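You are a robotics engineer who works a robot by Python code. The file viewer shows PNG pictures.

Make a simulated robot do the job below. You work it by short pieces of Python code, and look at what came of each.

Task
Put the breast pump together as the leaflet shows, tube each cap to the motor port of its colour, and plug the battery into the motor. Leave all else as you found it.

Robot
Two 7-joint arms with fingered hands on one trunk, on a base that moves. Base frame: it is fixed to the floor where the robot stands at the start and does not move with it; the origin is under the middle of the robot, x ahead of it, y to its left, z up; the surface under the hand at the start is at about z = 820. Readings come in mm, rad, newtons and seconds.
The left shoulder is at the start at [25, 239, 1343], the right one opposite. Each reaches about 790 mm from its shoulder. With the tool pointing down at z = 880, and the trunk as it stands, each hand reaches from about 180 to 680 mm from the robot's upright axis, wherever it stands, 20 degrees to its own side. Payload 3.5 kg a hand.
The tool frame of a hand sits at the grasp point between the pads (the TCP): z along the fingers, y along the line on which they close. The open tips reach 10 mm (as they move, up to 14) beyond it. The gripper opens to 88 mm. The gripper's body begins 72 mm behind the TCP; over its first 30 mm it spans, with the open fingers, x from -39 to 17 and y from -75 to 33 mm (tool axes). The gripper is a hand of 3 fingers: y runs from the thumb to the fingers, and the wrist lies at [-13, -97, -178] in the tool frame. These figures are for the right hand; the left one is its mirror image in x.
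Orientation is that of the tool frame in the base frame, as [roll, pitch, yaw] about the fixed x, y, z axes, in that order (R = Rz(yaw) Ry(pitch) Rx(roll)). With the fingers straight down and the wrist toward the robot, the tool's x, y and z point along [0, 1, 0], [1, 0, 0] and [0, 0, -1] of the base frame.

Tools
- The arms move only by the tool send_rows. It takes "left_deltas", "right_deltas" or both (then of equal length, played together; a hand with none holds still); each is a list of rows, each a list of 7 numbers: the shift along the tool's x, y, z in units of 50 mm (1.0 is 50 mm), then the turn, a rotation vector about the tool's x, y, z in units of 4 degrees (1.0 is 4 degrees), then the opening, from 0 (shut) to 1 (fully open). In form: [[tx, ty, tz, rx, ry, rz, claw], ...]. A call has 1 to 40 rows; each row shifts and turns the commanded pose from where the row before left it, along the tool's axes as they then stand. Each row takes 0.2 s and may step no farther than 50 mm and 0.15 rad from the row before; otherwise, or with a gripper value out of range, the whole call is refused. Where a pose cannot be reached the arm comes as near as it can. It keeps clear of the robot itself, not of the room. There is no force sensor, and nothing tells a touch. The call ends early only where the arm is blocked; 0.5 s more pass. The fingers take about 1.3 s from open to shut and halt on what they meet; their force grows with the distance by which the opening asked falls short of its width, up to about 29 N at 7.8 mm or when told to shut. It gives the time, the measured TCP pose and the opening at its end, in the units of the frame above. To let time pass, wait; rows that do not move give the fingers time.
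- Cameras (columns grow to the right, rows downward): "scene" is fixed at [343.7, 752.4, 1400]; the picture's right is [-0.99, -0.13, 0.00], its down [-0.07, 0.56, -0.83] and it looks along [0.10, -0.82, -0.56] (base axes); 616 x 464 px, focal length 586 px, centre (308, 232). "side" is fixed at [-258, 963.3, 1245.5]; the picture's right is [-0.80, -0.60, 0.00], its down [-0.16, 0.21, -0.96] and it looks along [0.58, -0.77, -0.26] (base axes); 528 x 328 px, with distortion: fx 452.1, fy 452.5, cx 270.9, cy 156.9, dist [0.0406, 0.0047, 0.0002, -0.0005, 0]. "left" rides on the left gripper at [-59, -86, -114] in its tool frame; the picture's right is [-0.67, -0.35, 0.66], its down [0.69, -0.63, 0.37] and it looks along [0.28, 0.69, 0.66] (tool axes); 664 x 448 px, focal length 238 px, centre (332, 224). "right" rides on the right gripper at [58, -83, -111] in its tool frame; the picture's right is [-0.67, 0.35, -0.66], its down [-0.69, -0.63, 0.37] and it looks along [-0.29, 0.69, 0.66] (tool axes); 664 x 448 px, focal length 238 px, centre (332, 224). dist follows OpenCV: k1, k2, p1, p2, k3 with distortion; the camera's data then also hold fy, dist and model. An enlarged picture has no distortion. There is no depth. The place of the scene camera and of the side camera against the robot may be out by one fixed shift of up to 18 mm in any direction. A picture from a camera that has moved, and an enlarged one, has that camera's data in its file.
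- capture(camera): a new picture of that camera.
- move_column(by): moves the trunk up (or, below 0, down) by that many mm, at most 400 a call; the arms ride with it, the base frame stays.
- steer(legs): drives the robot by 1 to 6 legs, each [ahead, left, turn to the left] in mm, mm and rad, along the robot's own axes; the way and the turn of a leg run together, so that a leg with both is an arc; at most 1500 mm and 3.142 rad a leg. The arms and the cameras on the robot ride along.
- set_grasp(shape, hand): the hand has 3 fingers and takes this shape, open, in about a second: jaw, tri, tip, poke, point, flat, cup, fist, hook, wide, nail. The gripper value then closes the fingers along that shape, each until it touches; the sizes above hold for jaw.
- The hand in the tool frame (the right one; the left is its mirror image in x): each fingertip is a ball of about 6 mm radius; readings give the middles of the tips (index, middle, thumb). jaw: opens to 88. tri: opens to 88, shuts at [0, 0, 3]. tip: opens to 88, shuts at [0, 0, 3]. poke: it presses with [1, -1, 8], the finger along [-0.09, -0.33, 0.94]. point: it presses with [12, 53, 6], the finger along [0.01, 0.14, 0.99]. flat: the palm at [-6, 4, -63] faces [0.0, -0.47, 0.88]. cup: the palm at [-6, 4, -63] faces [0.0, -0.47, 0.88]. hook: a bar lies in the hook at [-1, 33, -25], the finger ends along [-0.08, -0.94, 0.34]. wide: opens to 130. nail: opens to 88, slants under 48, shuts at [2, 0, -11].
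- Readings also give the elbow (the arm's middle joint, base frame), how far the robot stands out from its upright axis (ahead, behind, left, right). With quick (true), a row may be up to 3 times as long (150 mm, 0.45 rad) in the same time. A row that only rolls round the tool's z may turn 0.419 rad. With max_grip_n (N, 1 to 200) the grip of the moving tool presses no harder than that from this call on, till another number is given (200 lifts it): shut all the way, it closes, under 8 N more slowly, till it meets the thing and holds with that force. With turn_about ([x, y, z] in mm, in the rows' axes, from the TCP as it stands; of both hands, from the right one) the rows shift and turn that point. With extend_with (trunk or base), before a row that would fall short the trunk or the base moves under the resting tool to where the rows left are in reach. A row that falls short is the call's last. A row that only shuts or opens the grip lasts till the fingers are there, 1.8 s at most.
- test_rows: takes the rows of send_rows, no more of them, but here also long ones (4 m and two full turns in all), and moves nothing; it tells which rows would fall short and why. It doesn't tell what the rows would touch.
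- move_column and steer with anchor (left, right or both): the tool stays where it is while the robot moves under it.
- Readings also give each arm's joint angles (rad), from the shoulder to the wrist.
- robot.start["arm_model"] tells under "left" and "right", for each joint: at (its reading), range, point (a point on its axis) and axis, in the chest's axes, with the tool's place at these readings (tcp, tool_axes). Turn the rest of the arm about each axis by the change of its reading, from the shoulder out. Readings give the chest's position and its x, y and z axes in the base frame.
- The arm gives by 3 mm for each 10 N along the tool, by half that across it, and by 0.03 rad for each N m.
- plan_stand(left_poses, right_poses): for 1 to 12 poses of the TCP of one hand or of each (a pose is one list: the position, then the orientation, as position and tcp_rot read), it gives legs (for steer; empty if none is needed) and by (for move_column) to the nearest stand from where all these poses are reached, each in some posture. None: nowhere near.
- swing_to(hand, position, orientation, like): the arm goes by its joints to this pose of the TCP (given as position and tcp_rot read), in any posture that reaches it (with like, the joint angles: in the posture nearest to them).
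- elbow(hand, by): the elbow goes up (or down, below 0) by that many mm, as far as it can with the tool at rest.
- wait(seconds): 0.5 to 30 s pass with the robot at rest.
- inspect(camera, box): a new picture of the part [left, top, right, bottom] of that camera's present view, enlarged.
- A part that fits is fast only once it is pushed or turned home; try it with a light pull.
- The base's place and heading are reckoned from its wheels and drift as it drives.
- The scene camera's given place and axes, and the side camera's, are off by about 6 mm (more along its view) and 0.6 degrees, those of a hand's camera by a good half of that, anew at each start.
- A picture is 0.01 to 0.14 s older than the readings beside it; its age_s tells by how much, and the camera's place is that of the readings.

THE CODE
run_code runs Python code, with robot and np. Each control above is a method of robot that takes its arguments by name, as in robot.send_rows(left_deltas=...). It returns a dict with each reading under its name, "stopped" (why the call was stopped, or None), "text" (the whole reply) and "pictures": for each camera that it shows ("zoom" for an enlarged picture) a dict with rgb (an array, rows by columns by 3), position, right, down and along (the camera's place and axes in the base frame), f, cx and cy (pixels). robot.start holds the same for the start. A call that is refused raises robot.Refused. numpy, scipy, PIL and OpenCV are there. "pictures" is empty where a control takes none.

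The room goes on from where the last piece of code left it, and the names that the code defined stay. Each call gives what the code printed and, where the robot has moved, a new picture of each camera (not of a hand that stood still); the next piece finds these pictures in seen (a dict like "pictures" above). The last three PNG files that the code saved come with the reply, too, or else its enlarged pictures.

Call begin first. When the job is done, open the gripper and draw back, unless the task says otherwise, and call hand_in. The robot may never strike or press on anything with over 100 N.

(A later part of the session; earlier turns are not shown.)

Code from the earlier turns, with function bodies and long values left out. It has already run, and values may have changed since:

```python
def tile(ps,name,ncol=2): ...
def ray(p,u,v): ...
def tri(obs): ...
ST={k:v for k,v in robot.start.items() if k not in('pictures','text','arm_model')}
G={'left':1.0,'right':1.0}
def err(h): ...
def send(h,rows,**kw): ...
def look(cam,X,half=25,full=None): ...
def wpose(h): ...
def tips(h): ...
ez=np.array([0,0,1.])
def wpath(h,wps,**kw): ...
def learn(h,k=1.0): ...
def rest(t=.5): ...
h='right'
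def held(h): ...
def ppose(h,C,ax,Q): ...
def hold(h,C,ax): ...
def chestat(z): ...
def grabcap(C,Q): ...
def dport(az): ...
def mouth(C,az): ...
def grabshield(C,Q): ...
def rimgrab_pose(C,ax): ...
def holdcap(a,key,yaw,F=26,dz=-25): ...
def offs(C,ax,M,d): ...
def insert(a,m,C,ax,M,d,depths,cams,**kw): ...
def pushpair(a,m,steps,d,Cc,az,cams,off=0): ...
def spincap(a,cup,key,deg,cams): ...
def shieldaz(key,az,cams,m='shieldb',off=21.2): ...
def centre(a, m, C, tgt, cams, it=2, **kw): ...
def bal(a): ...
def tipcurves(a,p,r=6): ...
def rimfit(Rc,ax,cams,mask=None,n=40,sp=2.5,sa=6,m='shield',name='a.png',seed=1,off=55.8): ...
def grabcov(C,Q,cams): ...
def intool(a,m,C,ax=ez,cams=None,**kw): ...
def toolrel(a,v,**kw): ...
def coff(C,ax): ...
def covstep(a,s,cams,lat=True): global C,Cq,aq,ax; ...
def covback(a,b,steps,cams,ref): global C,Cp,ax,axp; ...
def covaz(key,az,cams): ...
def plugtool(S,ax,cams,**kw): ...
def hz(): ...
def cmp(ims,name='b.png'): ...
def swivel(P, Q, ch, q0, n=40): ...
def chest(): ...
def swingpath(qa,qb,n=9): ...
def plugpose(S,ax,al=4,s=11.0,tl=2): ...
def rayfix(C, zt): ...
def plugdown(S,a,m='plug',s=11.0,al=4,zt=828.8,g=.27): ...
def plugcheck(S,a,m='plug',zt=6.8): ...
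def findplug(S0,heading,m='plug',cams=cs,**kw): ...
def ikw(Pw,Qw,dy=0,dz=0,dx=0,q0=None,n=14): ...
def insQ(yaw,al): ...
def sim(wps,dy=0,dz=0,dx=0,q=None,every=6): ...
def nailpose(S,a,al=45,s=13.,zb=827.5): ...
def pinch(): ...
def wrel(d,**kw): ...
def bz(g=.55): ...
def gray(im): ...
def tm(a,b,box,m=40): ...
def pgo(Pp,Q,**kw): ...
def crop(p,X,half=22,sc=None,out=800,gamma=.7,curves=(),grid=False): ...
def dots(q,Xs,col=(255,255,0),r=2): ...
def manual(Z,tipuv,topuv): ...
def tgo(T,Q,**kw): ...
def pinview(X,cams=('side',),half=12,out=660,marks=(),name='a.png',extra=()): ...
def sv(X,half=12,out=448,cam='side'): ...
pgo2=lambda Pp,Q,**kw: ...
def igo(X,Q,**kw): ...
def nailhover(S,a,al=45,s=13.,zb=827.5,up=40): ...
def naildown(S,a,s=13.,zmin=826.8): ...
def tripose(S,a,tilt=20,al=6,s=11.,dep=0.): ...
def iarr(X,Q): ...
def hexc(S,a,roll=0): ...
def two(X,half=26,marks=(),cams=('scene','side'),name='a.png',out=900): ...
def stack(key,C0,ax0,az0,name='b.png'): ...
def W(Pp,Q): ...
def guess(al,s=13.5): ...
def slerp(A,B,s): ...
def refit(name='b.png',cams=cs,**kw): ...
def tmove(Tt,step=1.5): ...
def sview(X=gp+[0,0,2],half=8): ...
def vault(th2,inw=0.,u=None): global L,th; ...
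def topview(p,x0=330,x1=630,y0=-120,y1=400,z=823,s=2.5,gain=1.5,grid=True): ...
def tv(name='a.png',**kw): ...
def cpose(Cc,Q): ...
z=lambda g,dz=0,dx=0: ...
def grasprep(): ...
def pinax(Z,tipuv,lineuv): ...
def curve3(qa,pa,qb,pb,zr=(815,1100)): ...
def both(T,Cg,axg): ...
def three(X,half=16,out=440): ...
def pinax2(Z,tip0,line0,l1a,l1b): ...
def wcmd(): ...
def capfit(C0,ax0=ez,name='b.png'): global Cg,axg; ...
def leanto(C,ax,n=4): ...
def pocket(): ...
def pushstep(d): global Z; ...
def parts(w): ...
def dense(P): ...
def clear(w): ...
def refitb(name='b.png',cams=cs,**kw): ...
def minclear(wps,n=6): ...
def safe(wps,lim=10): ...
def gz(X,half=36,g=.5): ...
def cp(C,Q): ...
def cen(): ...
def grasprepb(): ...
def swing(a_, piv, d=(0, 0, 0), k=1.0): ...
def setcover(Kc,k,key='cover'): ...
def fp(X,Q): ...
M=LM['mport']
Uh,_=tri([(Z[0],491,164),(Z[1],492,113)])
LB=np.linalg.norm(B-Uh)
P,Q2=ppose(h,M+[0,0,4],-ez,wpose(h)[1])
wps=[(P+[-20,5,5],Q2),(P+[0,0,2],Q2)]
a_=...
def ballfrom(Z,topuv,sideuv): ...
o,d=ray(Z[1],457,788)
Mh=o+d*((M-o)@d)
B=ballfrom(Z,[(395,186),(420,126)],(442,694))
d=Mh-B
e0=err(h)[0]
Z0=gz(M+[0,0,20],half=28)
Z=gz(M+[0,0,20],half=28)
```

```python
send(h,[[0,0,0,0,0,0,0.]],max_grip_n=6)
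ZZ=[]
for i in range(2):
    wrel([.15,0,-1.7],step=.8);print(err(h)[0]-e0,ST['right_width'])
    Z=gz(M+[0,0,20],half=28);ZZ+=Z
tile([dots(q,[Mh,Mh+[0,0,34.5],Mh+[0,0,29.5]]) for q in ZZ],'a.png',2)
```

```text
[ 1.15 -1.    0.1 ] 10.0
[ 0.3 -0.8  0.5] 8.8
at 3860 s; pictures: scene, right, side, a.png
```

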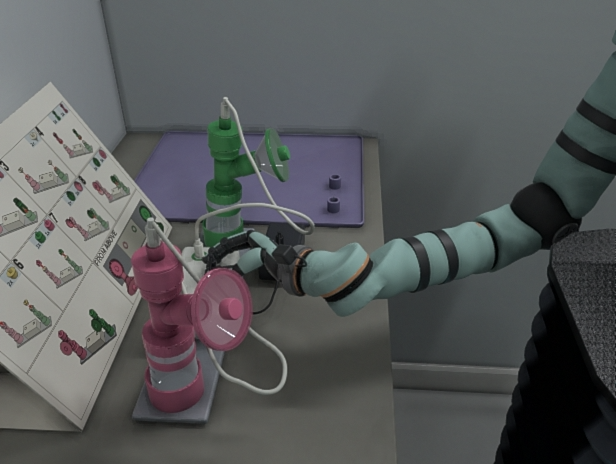

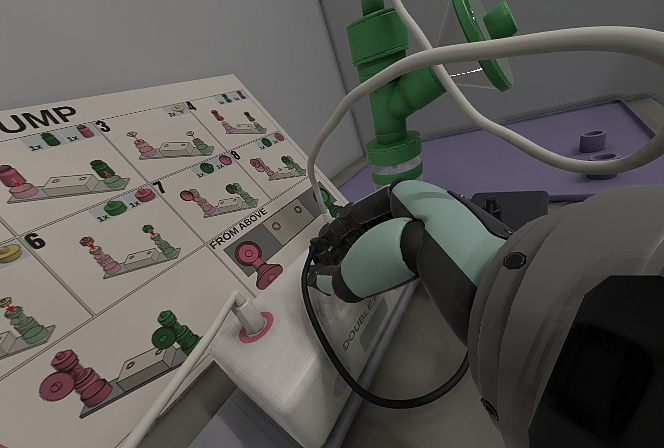

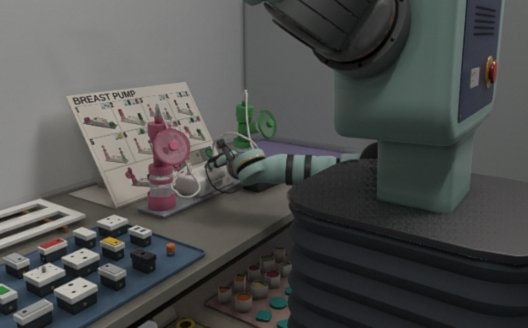

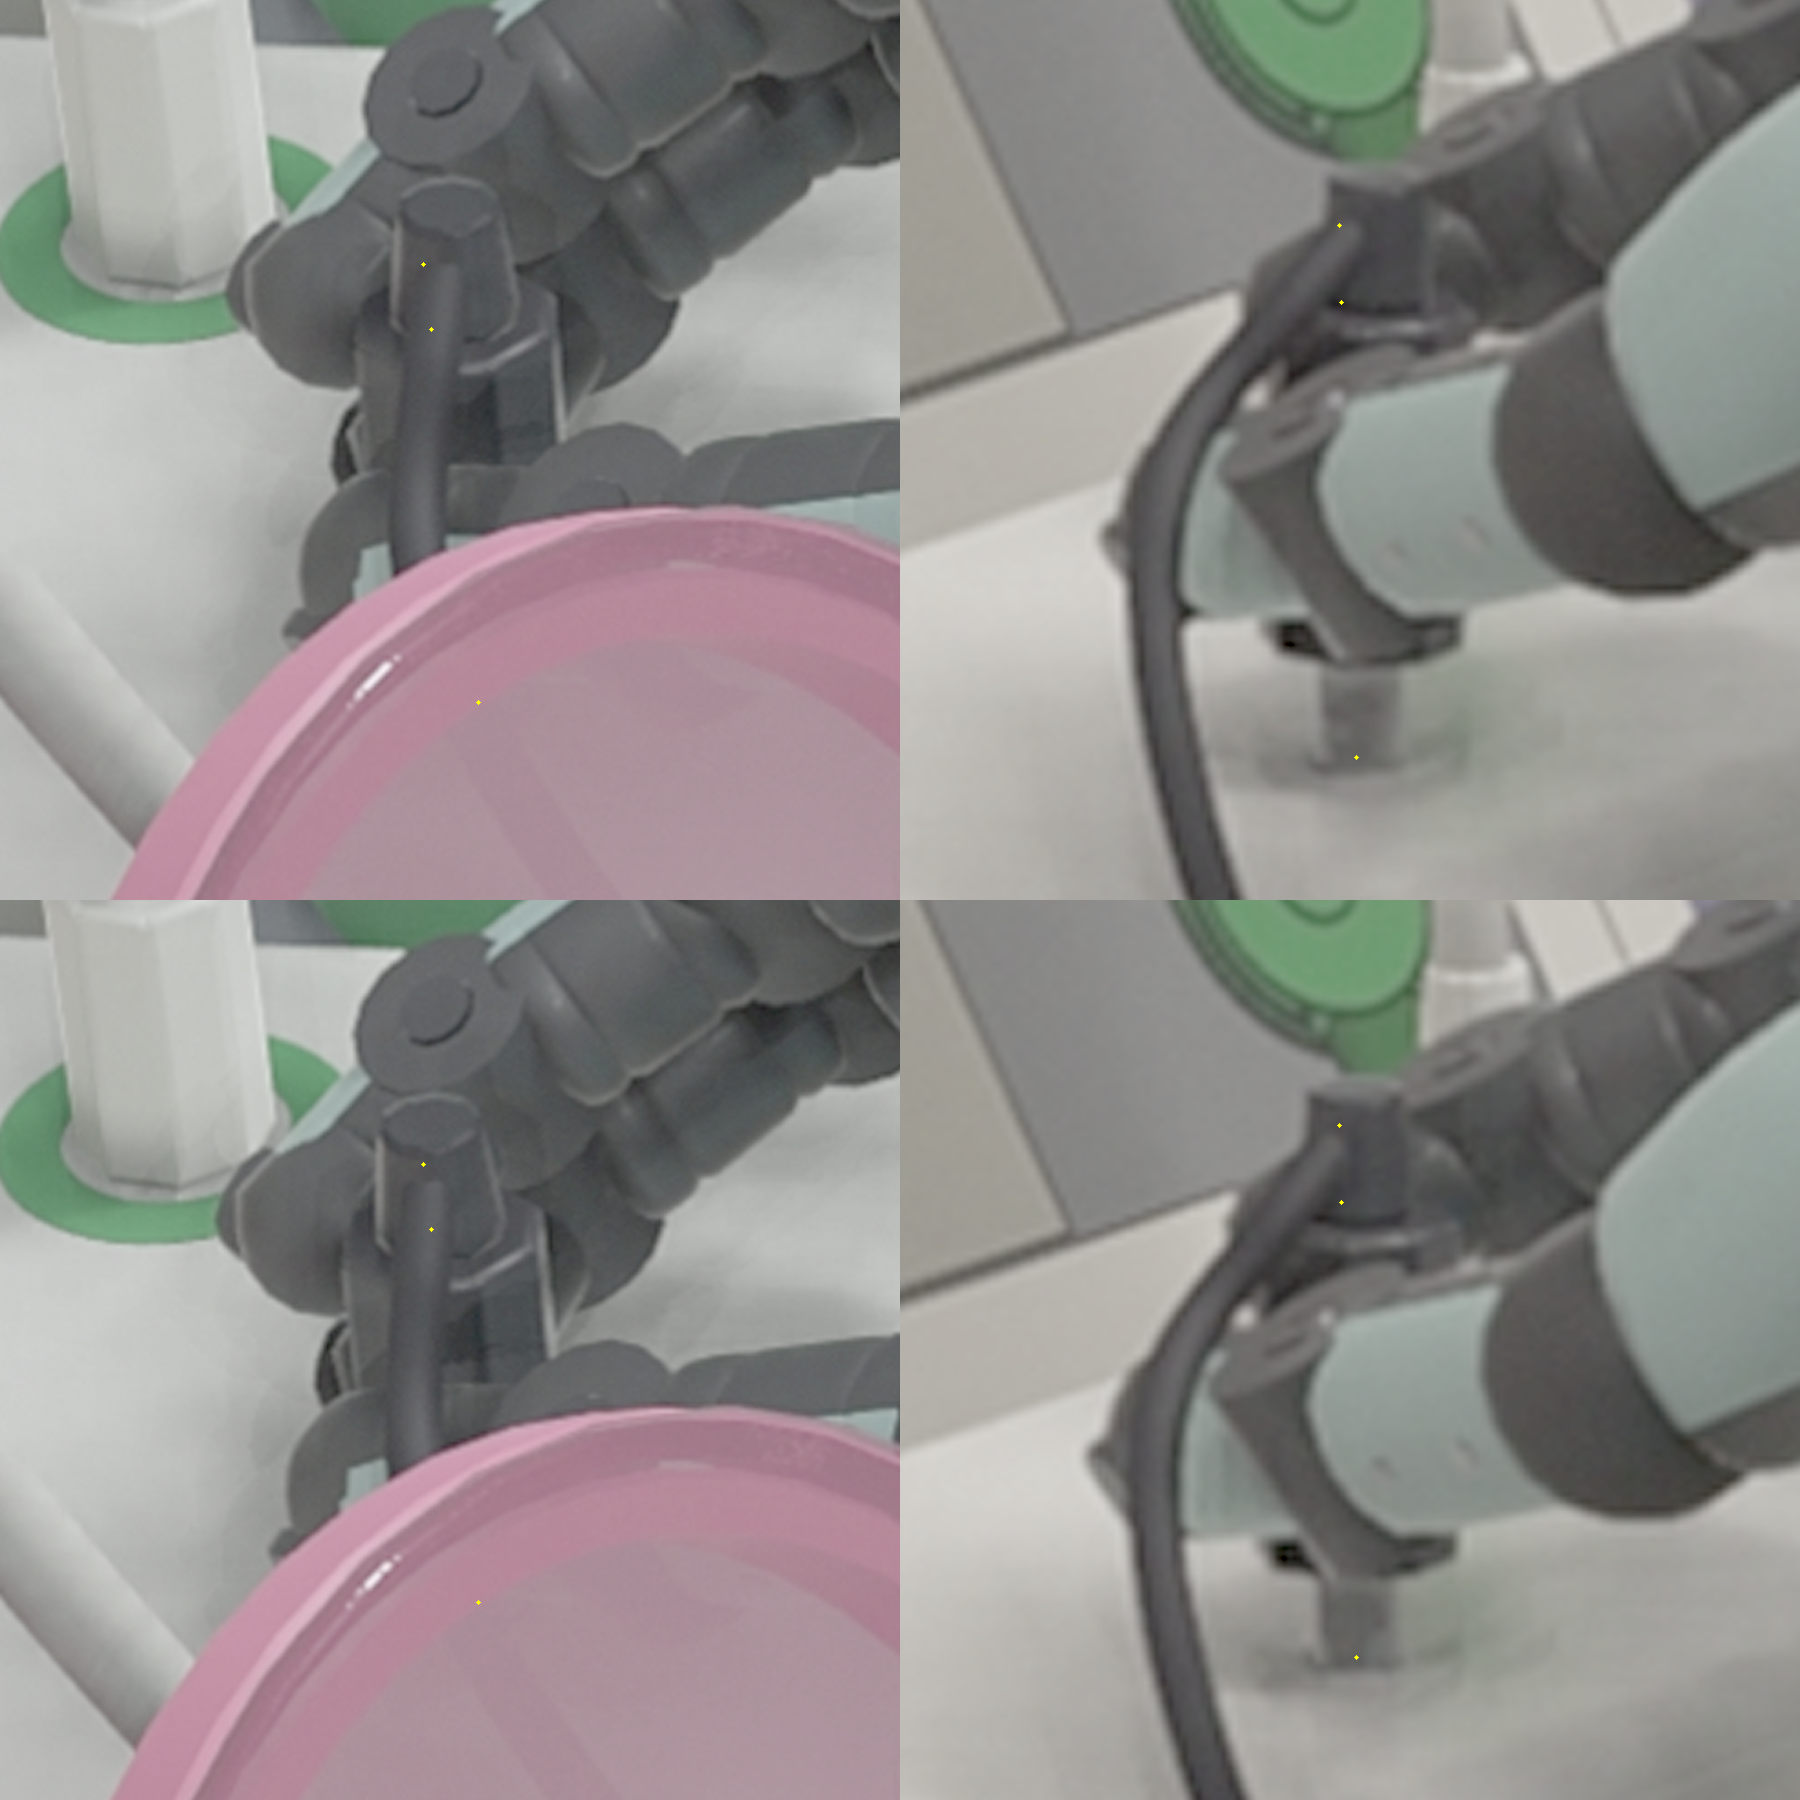

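```python
send(h,[[0,0,0,0,0,0,0.]],max_grip_n=10)
ZZ=[]
for d in ([.7,.5,-1.3],[.2,.2,-1.3]):
    wrel(d,step=.8);print(err(h)[0]-e0,ST['right_width'],tips(h)[:,2])
    Z=gz(M+[0,0,20],half=28);ZZ+=Z
tile([dots(q,[Mh,Mh+[0,0,34.5],Mh+[0,0,29.5]]) for q in ZZ],'a.png',2)
```

```text
[ 0.  -0.4  1.5] 9.0 [905.98 892.03 899.57]
[ 0.1 -1.1  1.6] 9.0 [904.78 890.83 899.51]
at 3863 s; pictures: scene, side, a.png
```

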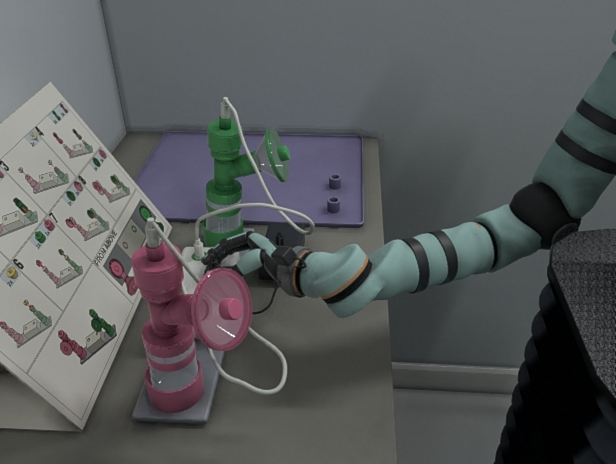

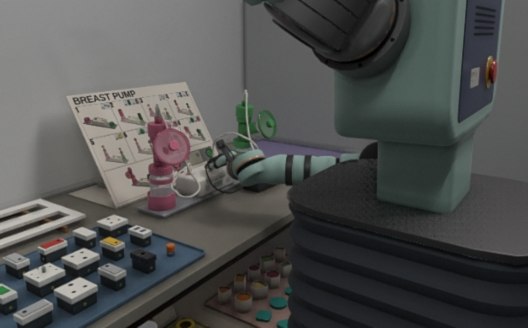

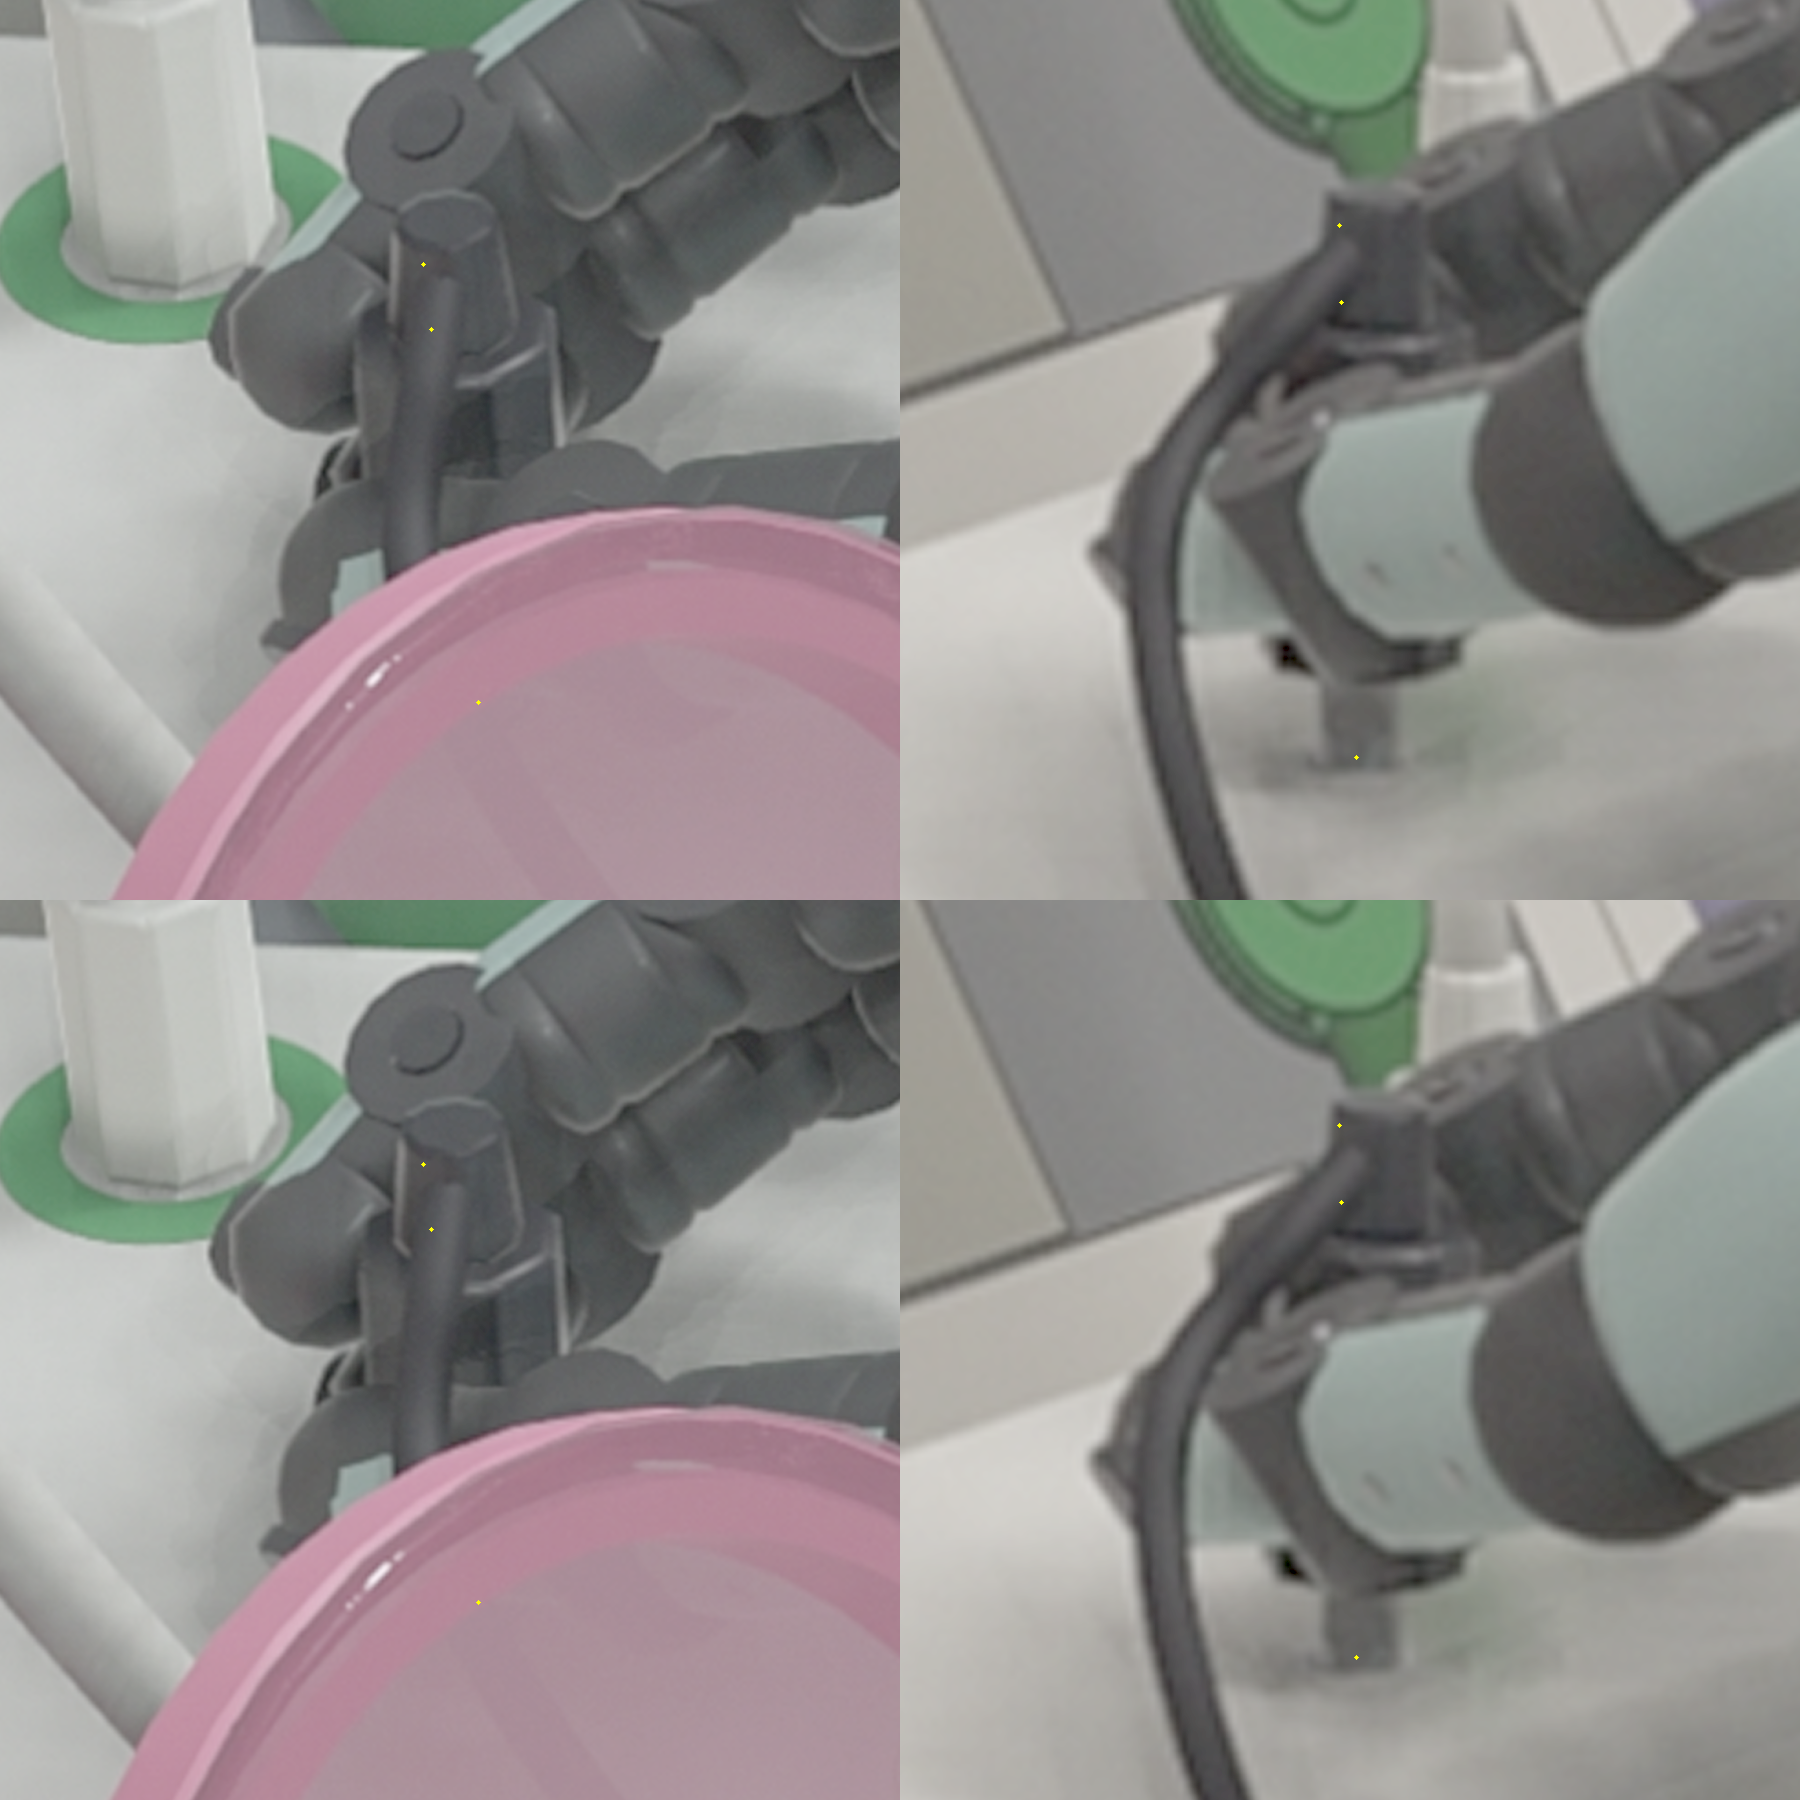

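```python
U,e=tri([(Z[0],450,228),(Z[1],482,205)]);print('top',U-Mh,e)
B0=Mh+[-.3,-.2,0];a_=(B0-U)/np.linalg.norm(B0-U);print(np.degrees(np.arcsin(a_[:2])))
swing(a_,B0,d=[.2,.1,0]);print(err(h)[0]-e0,ST['right_width'],clear(wpose(h)))
ZZ=gz(M+[0,0,20],half=28)
wrel([0,0,-1.3],step=.7);print(err(h)[0]-e0,ST['right_width'],tips(h)[:,2])
Z=gz(M+[0,0,20],half=28);ZZ+=Z
tile([dots(q,[Mh,Mh+[0,0,34.5],Mh+[0,0,29.5]]) for q in ZZ],'a.png',2)
```

```text
top [-1.04 -2.73 35.39] [0.01 0.01]
[1.2 4.1]
[1.55 0.09 0.35] 9.2 green 24 back2 | pink 52 cam | cover 106 kn
[1.65 0.09 1.15] 9.2 [902.88 889.68 896.35]
at 3866 s; pictures: scene, right, side, a.png
```

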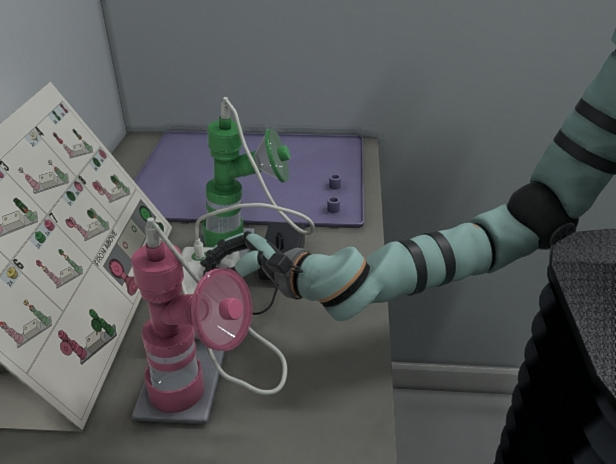

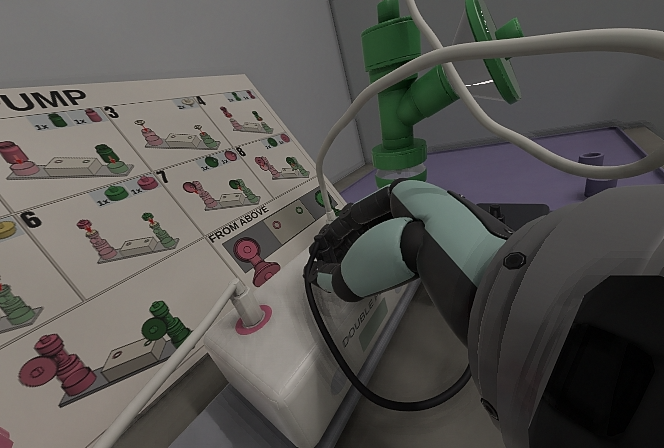

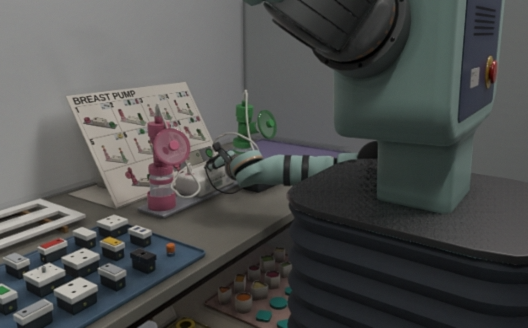

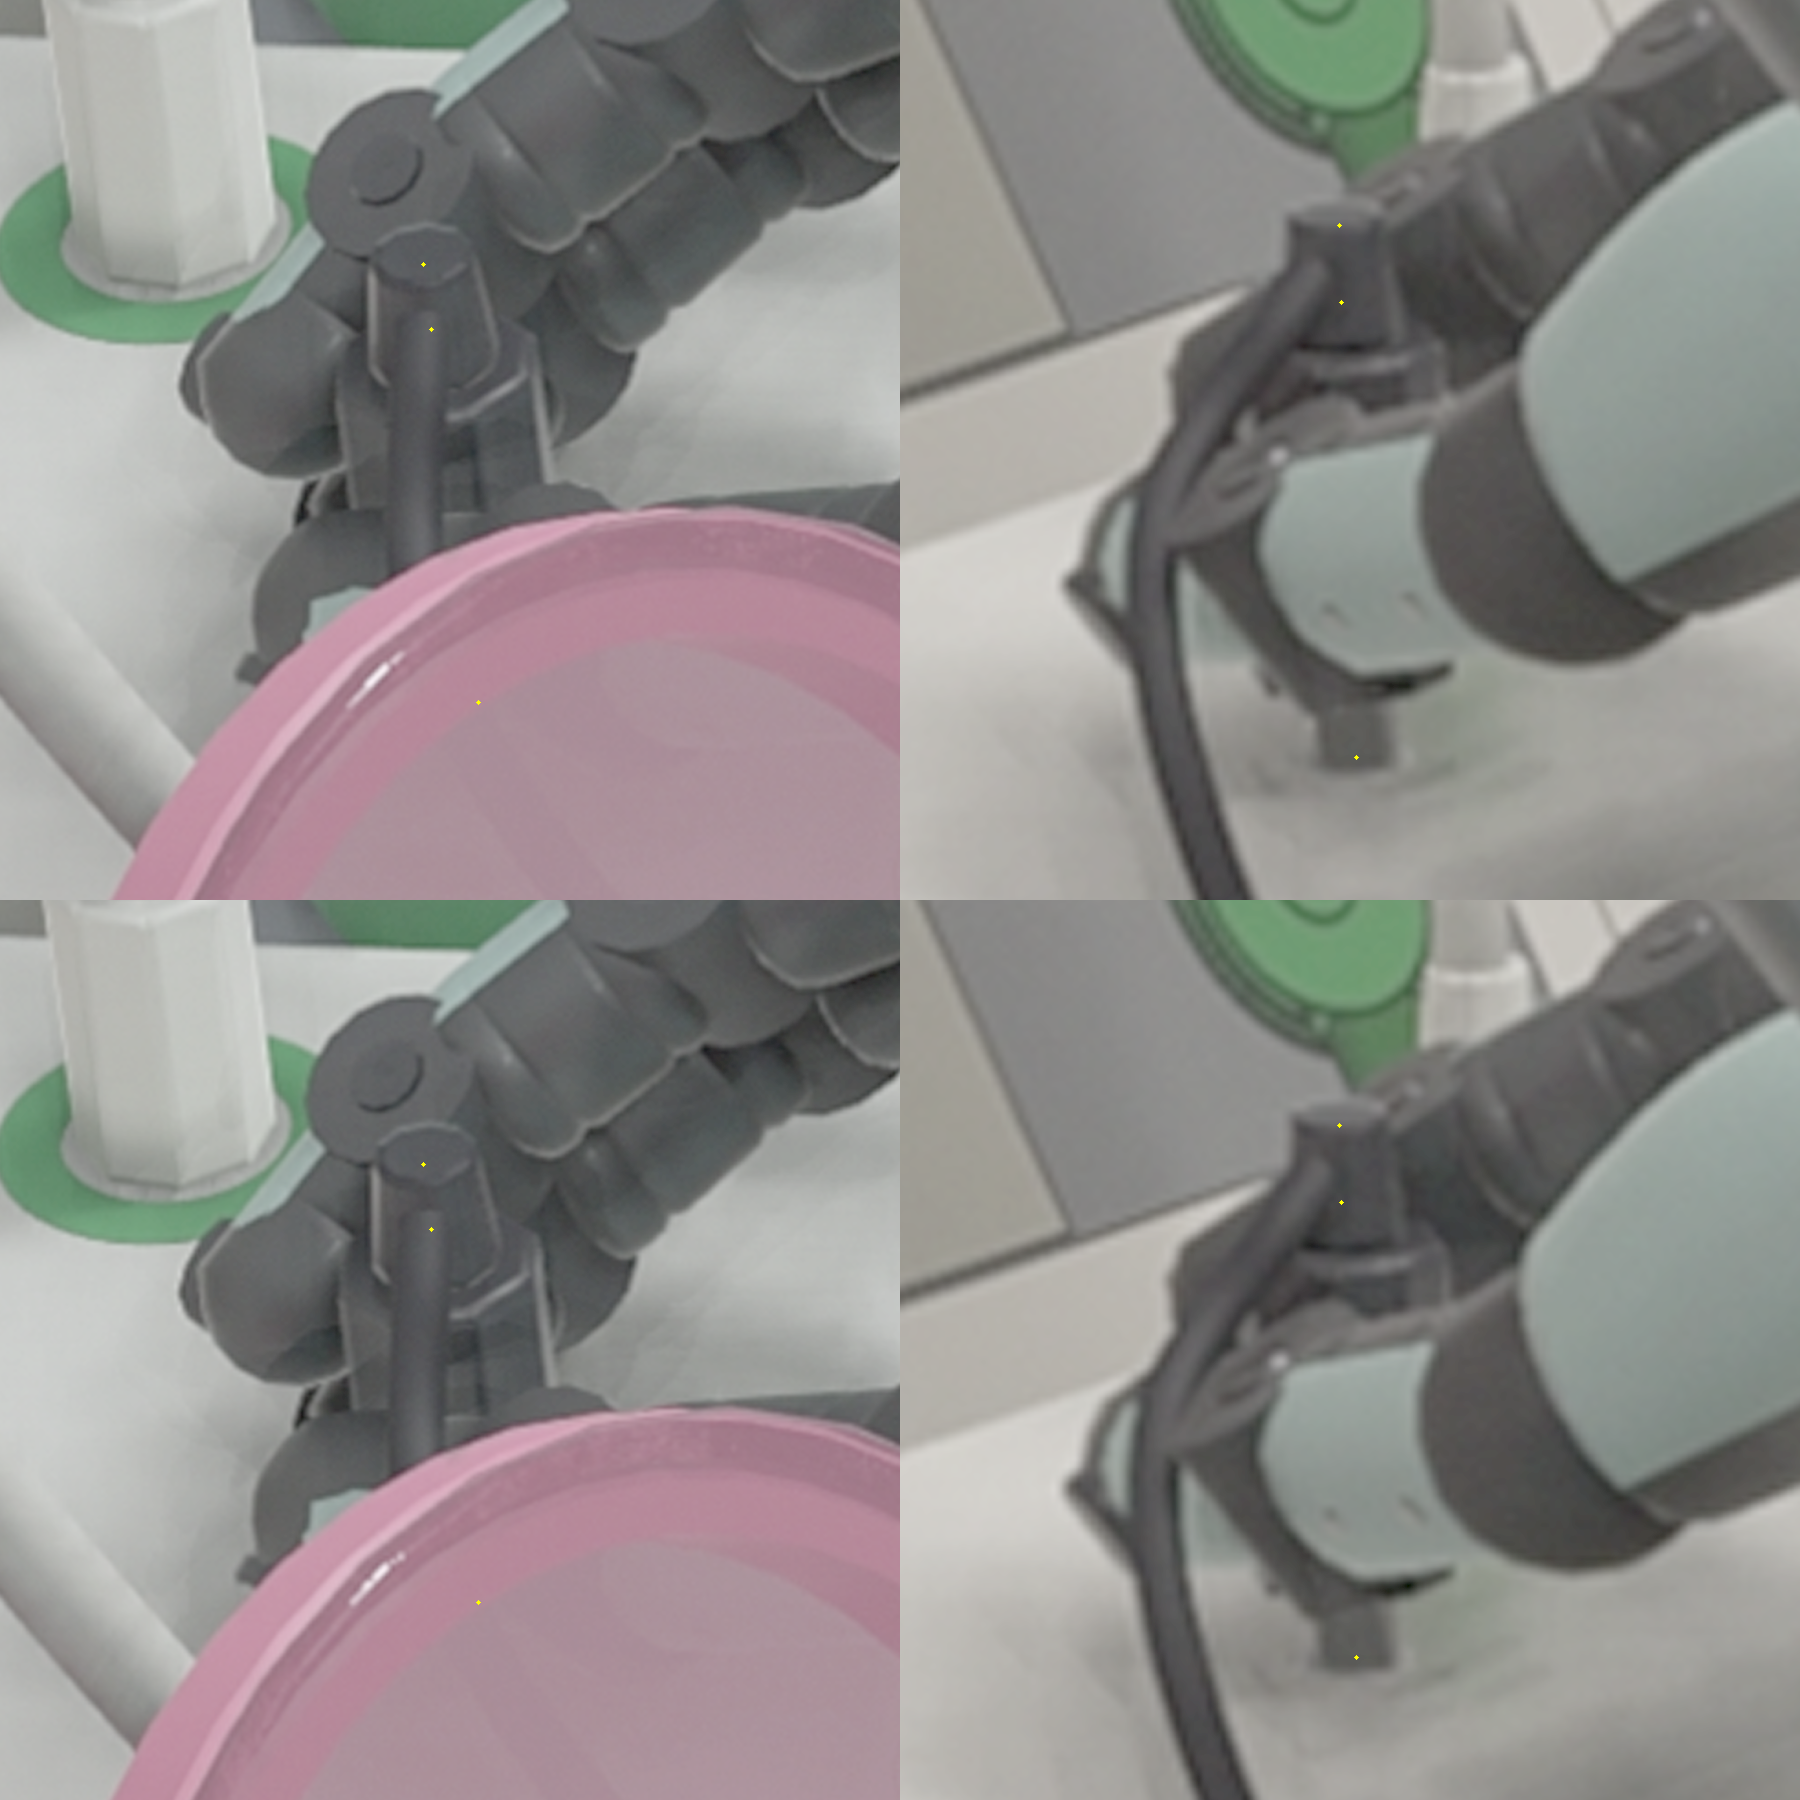

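```python
wrel([.3,0,-1.4],step=.7);print(err(h)[0]-e0,ST['right_width'],tips(h)[:,2])
ZZ=gz(M+[0,0,20],half=28)
wrel([0,0,1.5],step=.8)
send(h,[[0,0,0,0,0,0,float(g)] for g in (.02,.05,.08,.11,.13,.15,.17,.17)],max_grip_n=10);G[h]=.17;rest()
print(ST['right_width'],tips(h))
Z=gz(M+[0,0,20],half=28);ZZ+=Z
tile([dots(q,[Mh,Mh+[0,0,34.5],Mh+[0,0,29.5]]) for q in ZZ],'a.png',2)
```

```text
[ 2.05 -0.41  2.15] 9.2 [902.49 889.28 897.05]
16.0 [[577.11 136.85 902.63]
 [572.5  133.04 889.63]
 [566.59 161.51 891.58]]
at 3871 s; pictures: scene, right, side, a.png
```

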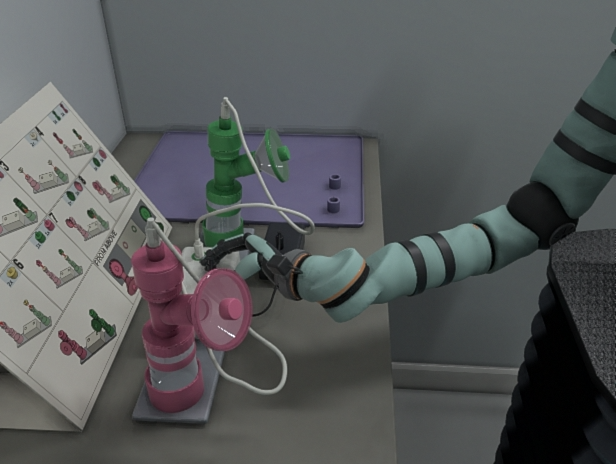

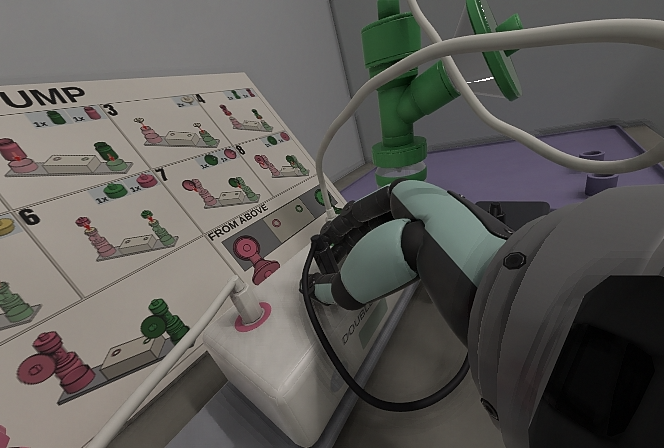

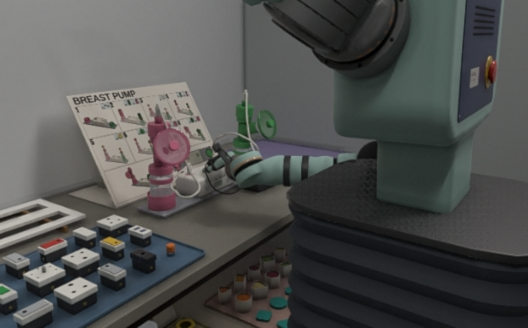

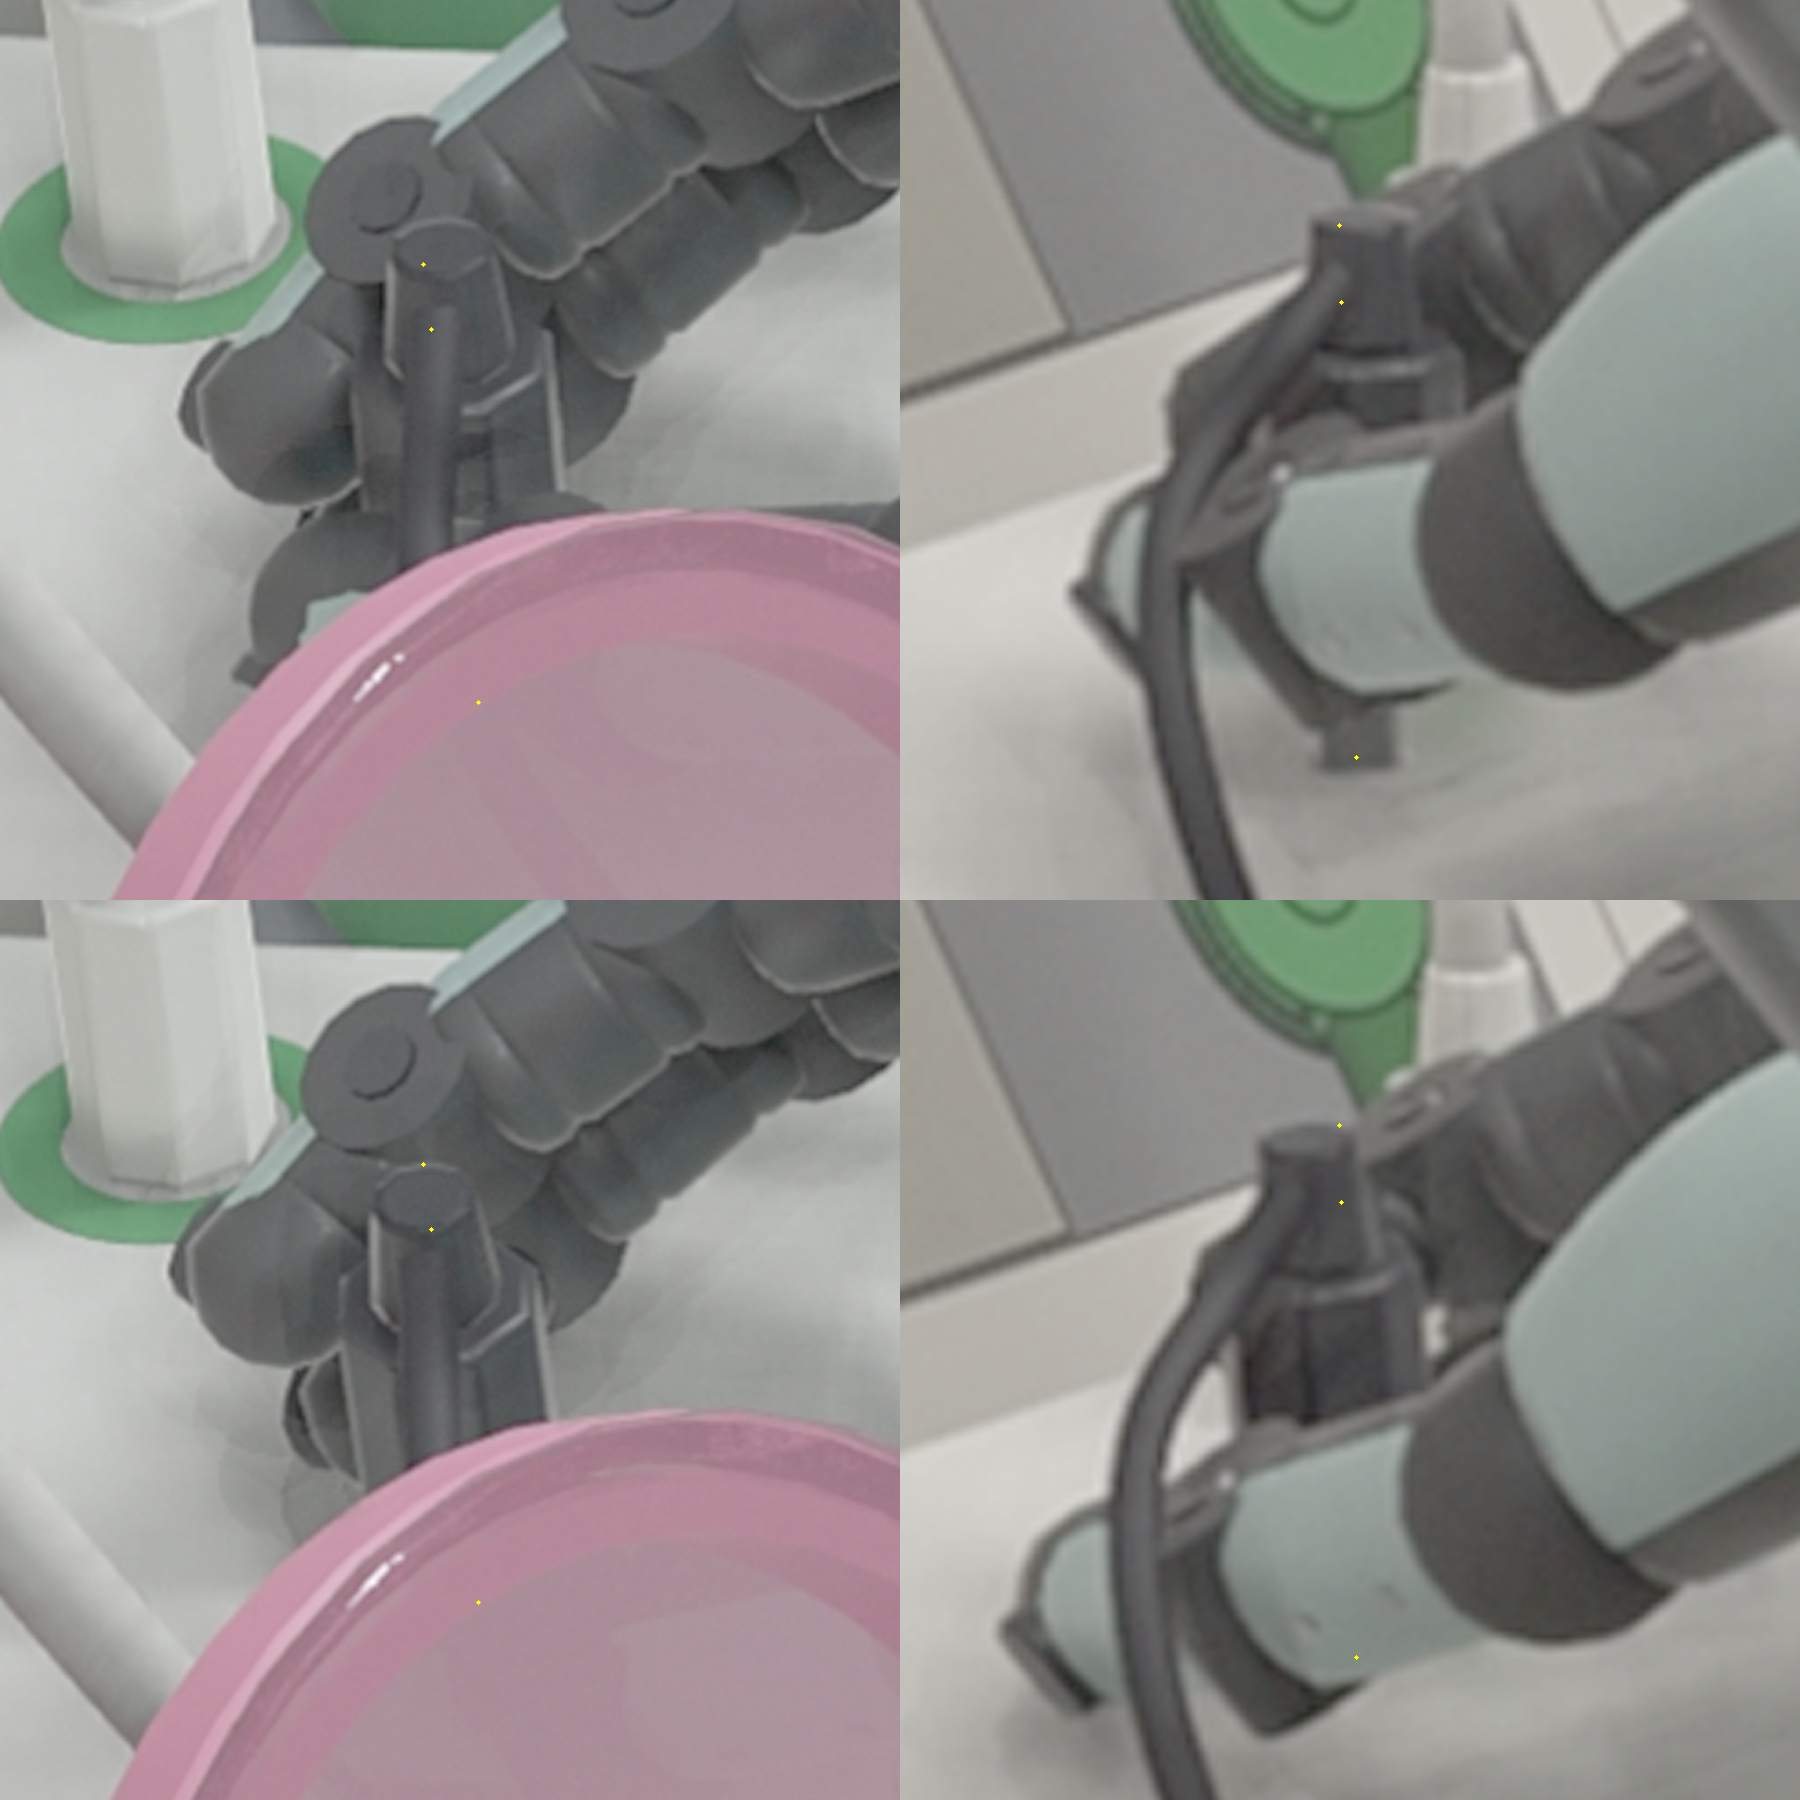

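```python
U,e=tri([(Z[0],425,298),(Z[1],408,241)]);print('top',U-Mh,e)
p,R=wpose(h);print(p,R.T@(U-p),R.T@(Mh-p),ST['right_fingertips'],R)
tile([bz(),crop(look('side',Mh,70),Mh,70,out=664,gamma=.5)['rgb']],'a.png',2)
```

```text
top [-1.03  3.63 34.58] [0.15 0.15]
[568.98 146.74 894.8 ] [ 17.2    1.56 -13.27] [-14.34  -1.29   1.12] [[7.1, 13.0, 2.4], [-7.2, 12.9, 2.9], [0.4, -15.2, 1.7]] [[ 0.35  0.27  0.9 ]
 [ 0.28 -0.94  0.17]
 [ 0.89  0.19 -0.41]]
at 3871 s; pictures: a.png
```

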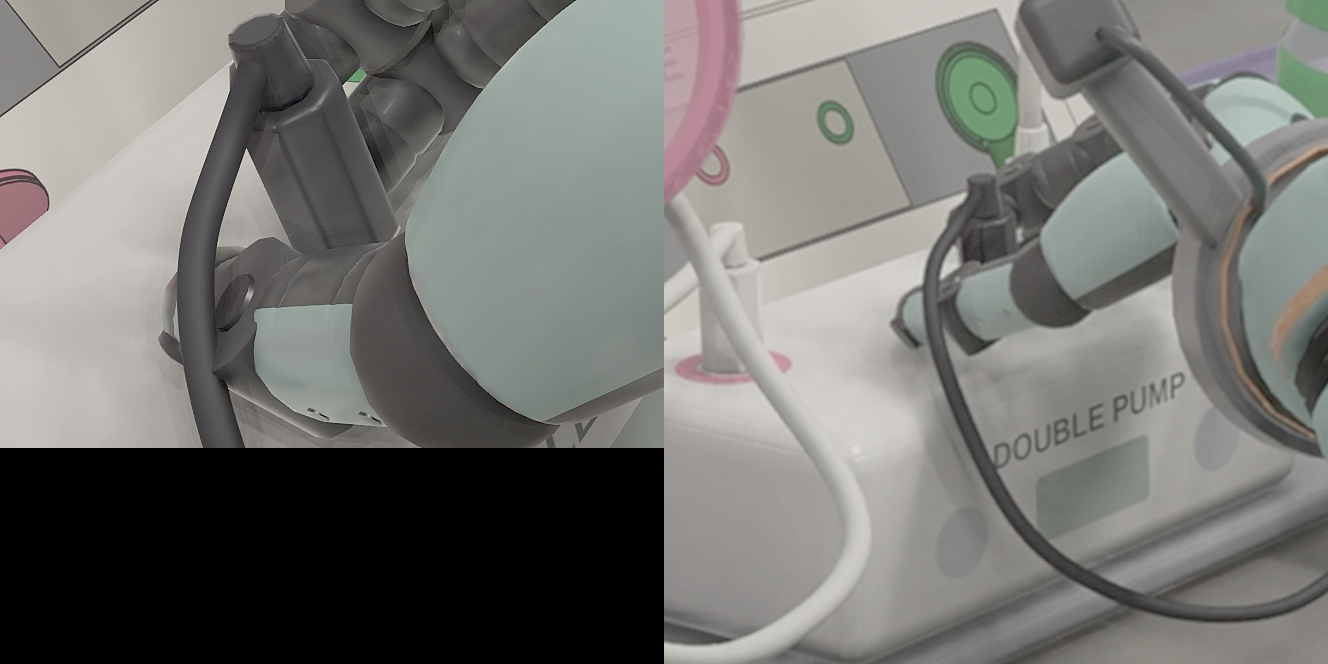

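```python
A0=bz();rest(3);A1=bz();print(tm(A0,A1,(225,10,340,130),20))
Z=gz(M+[0,0,20],half=28);tile([dots(q,[U]) for q in Z],'a.png',2)
```

```text
[-0.22 -0.2   1.  ]
at 3874 s; pictures: scene, side, a.png
```

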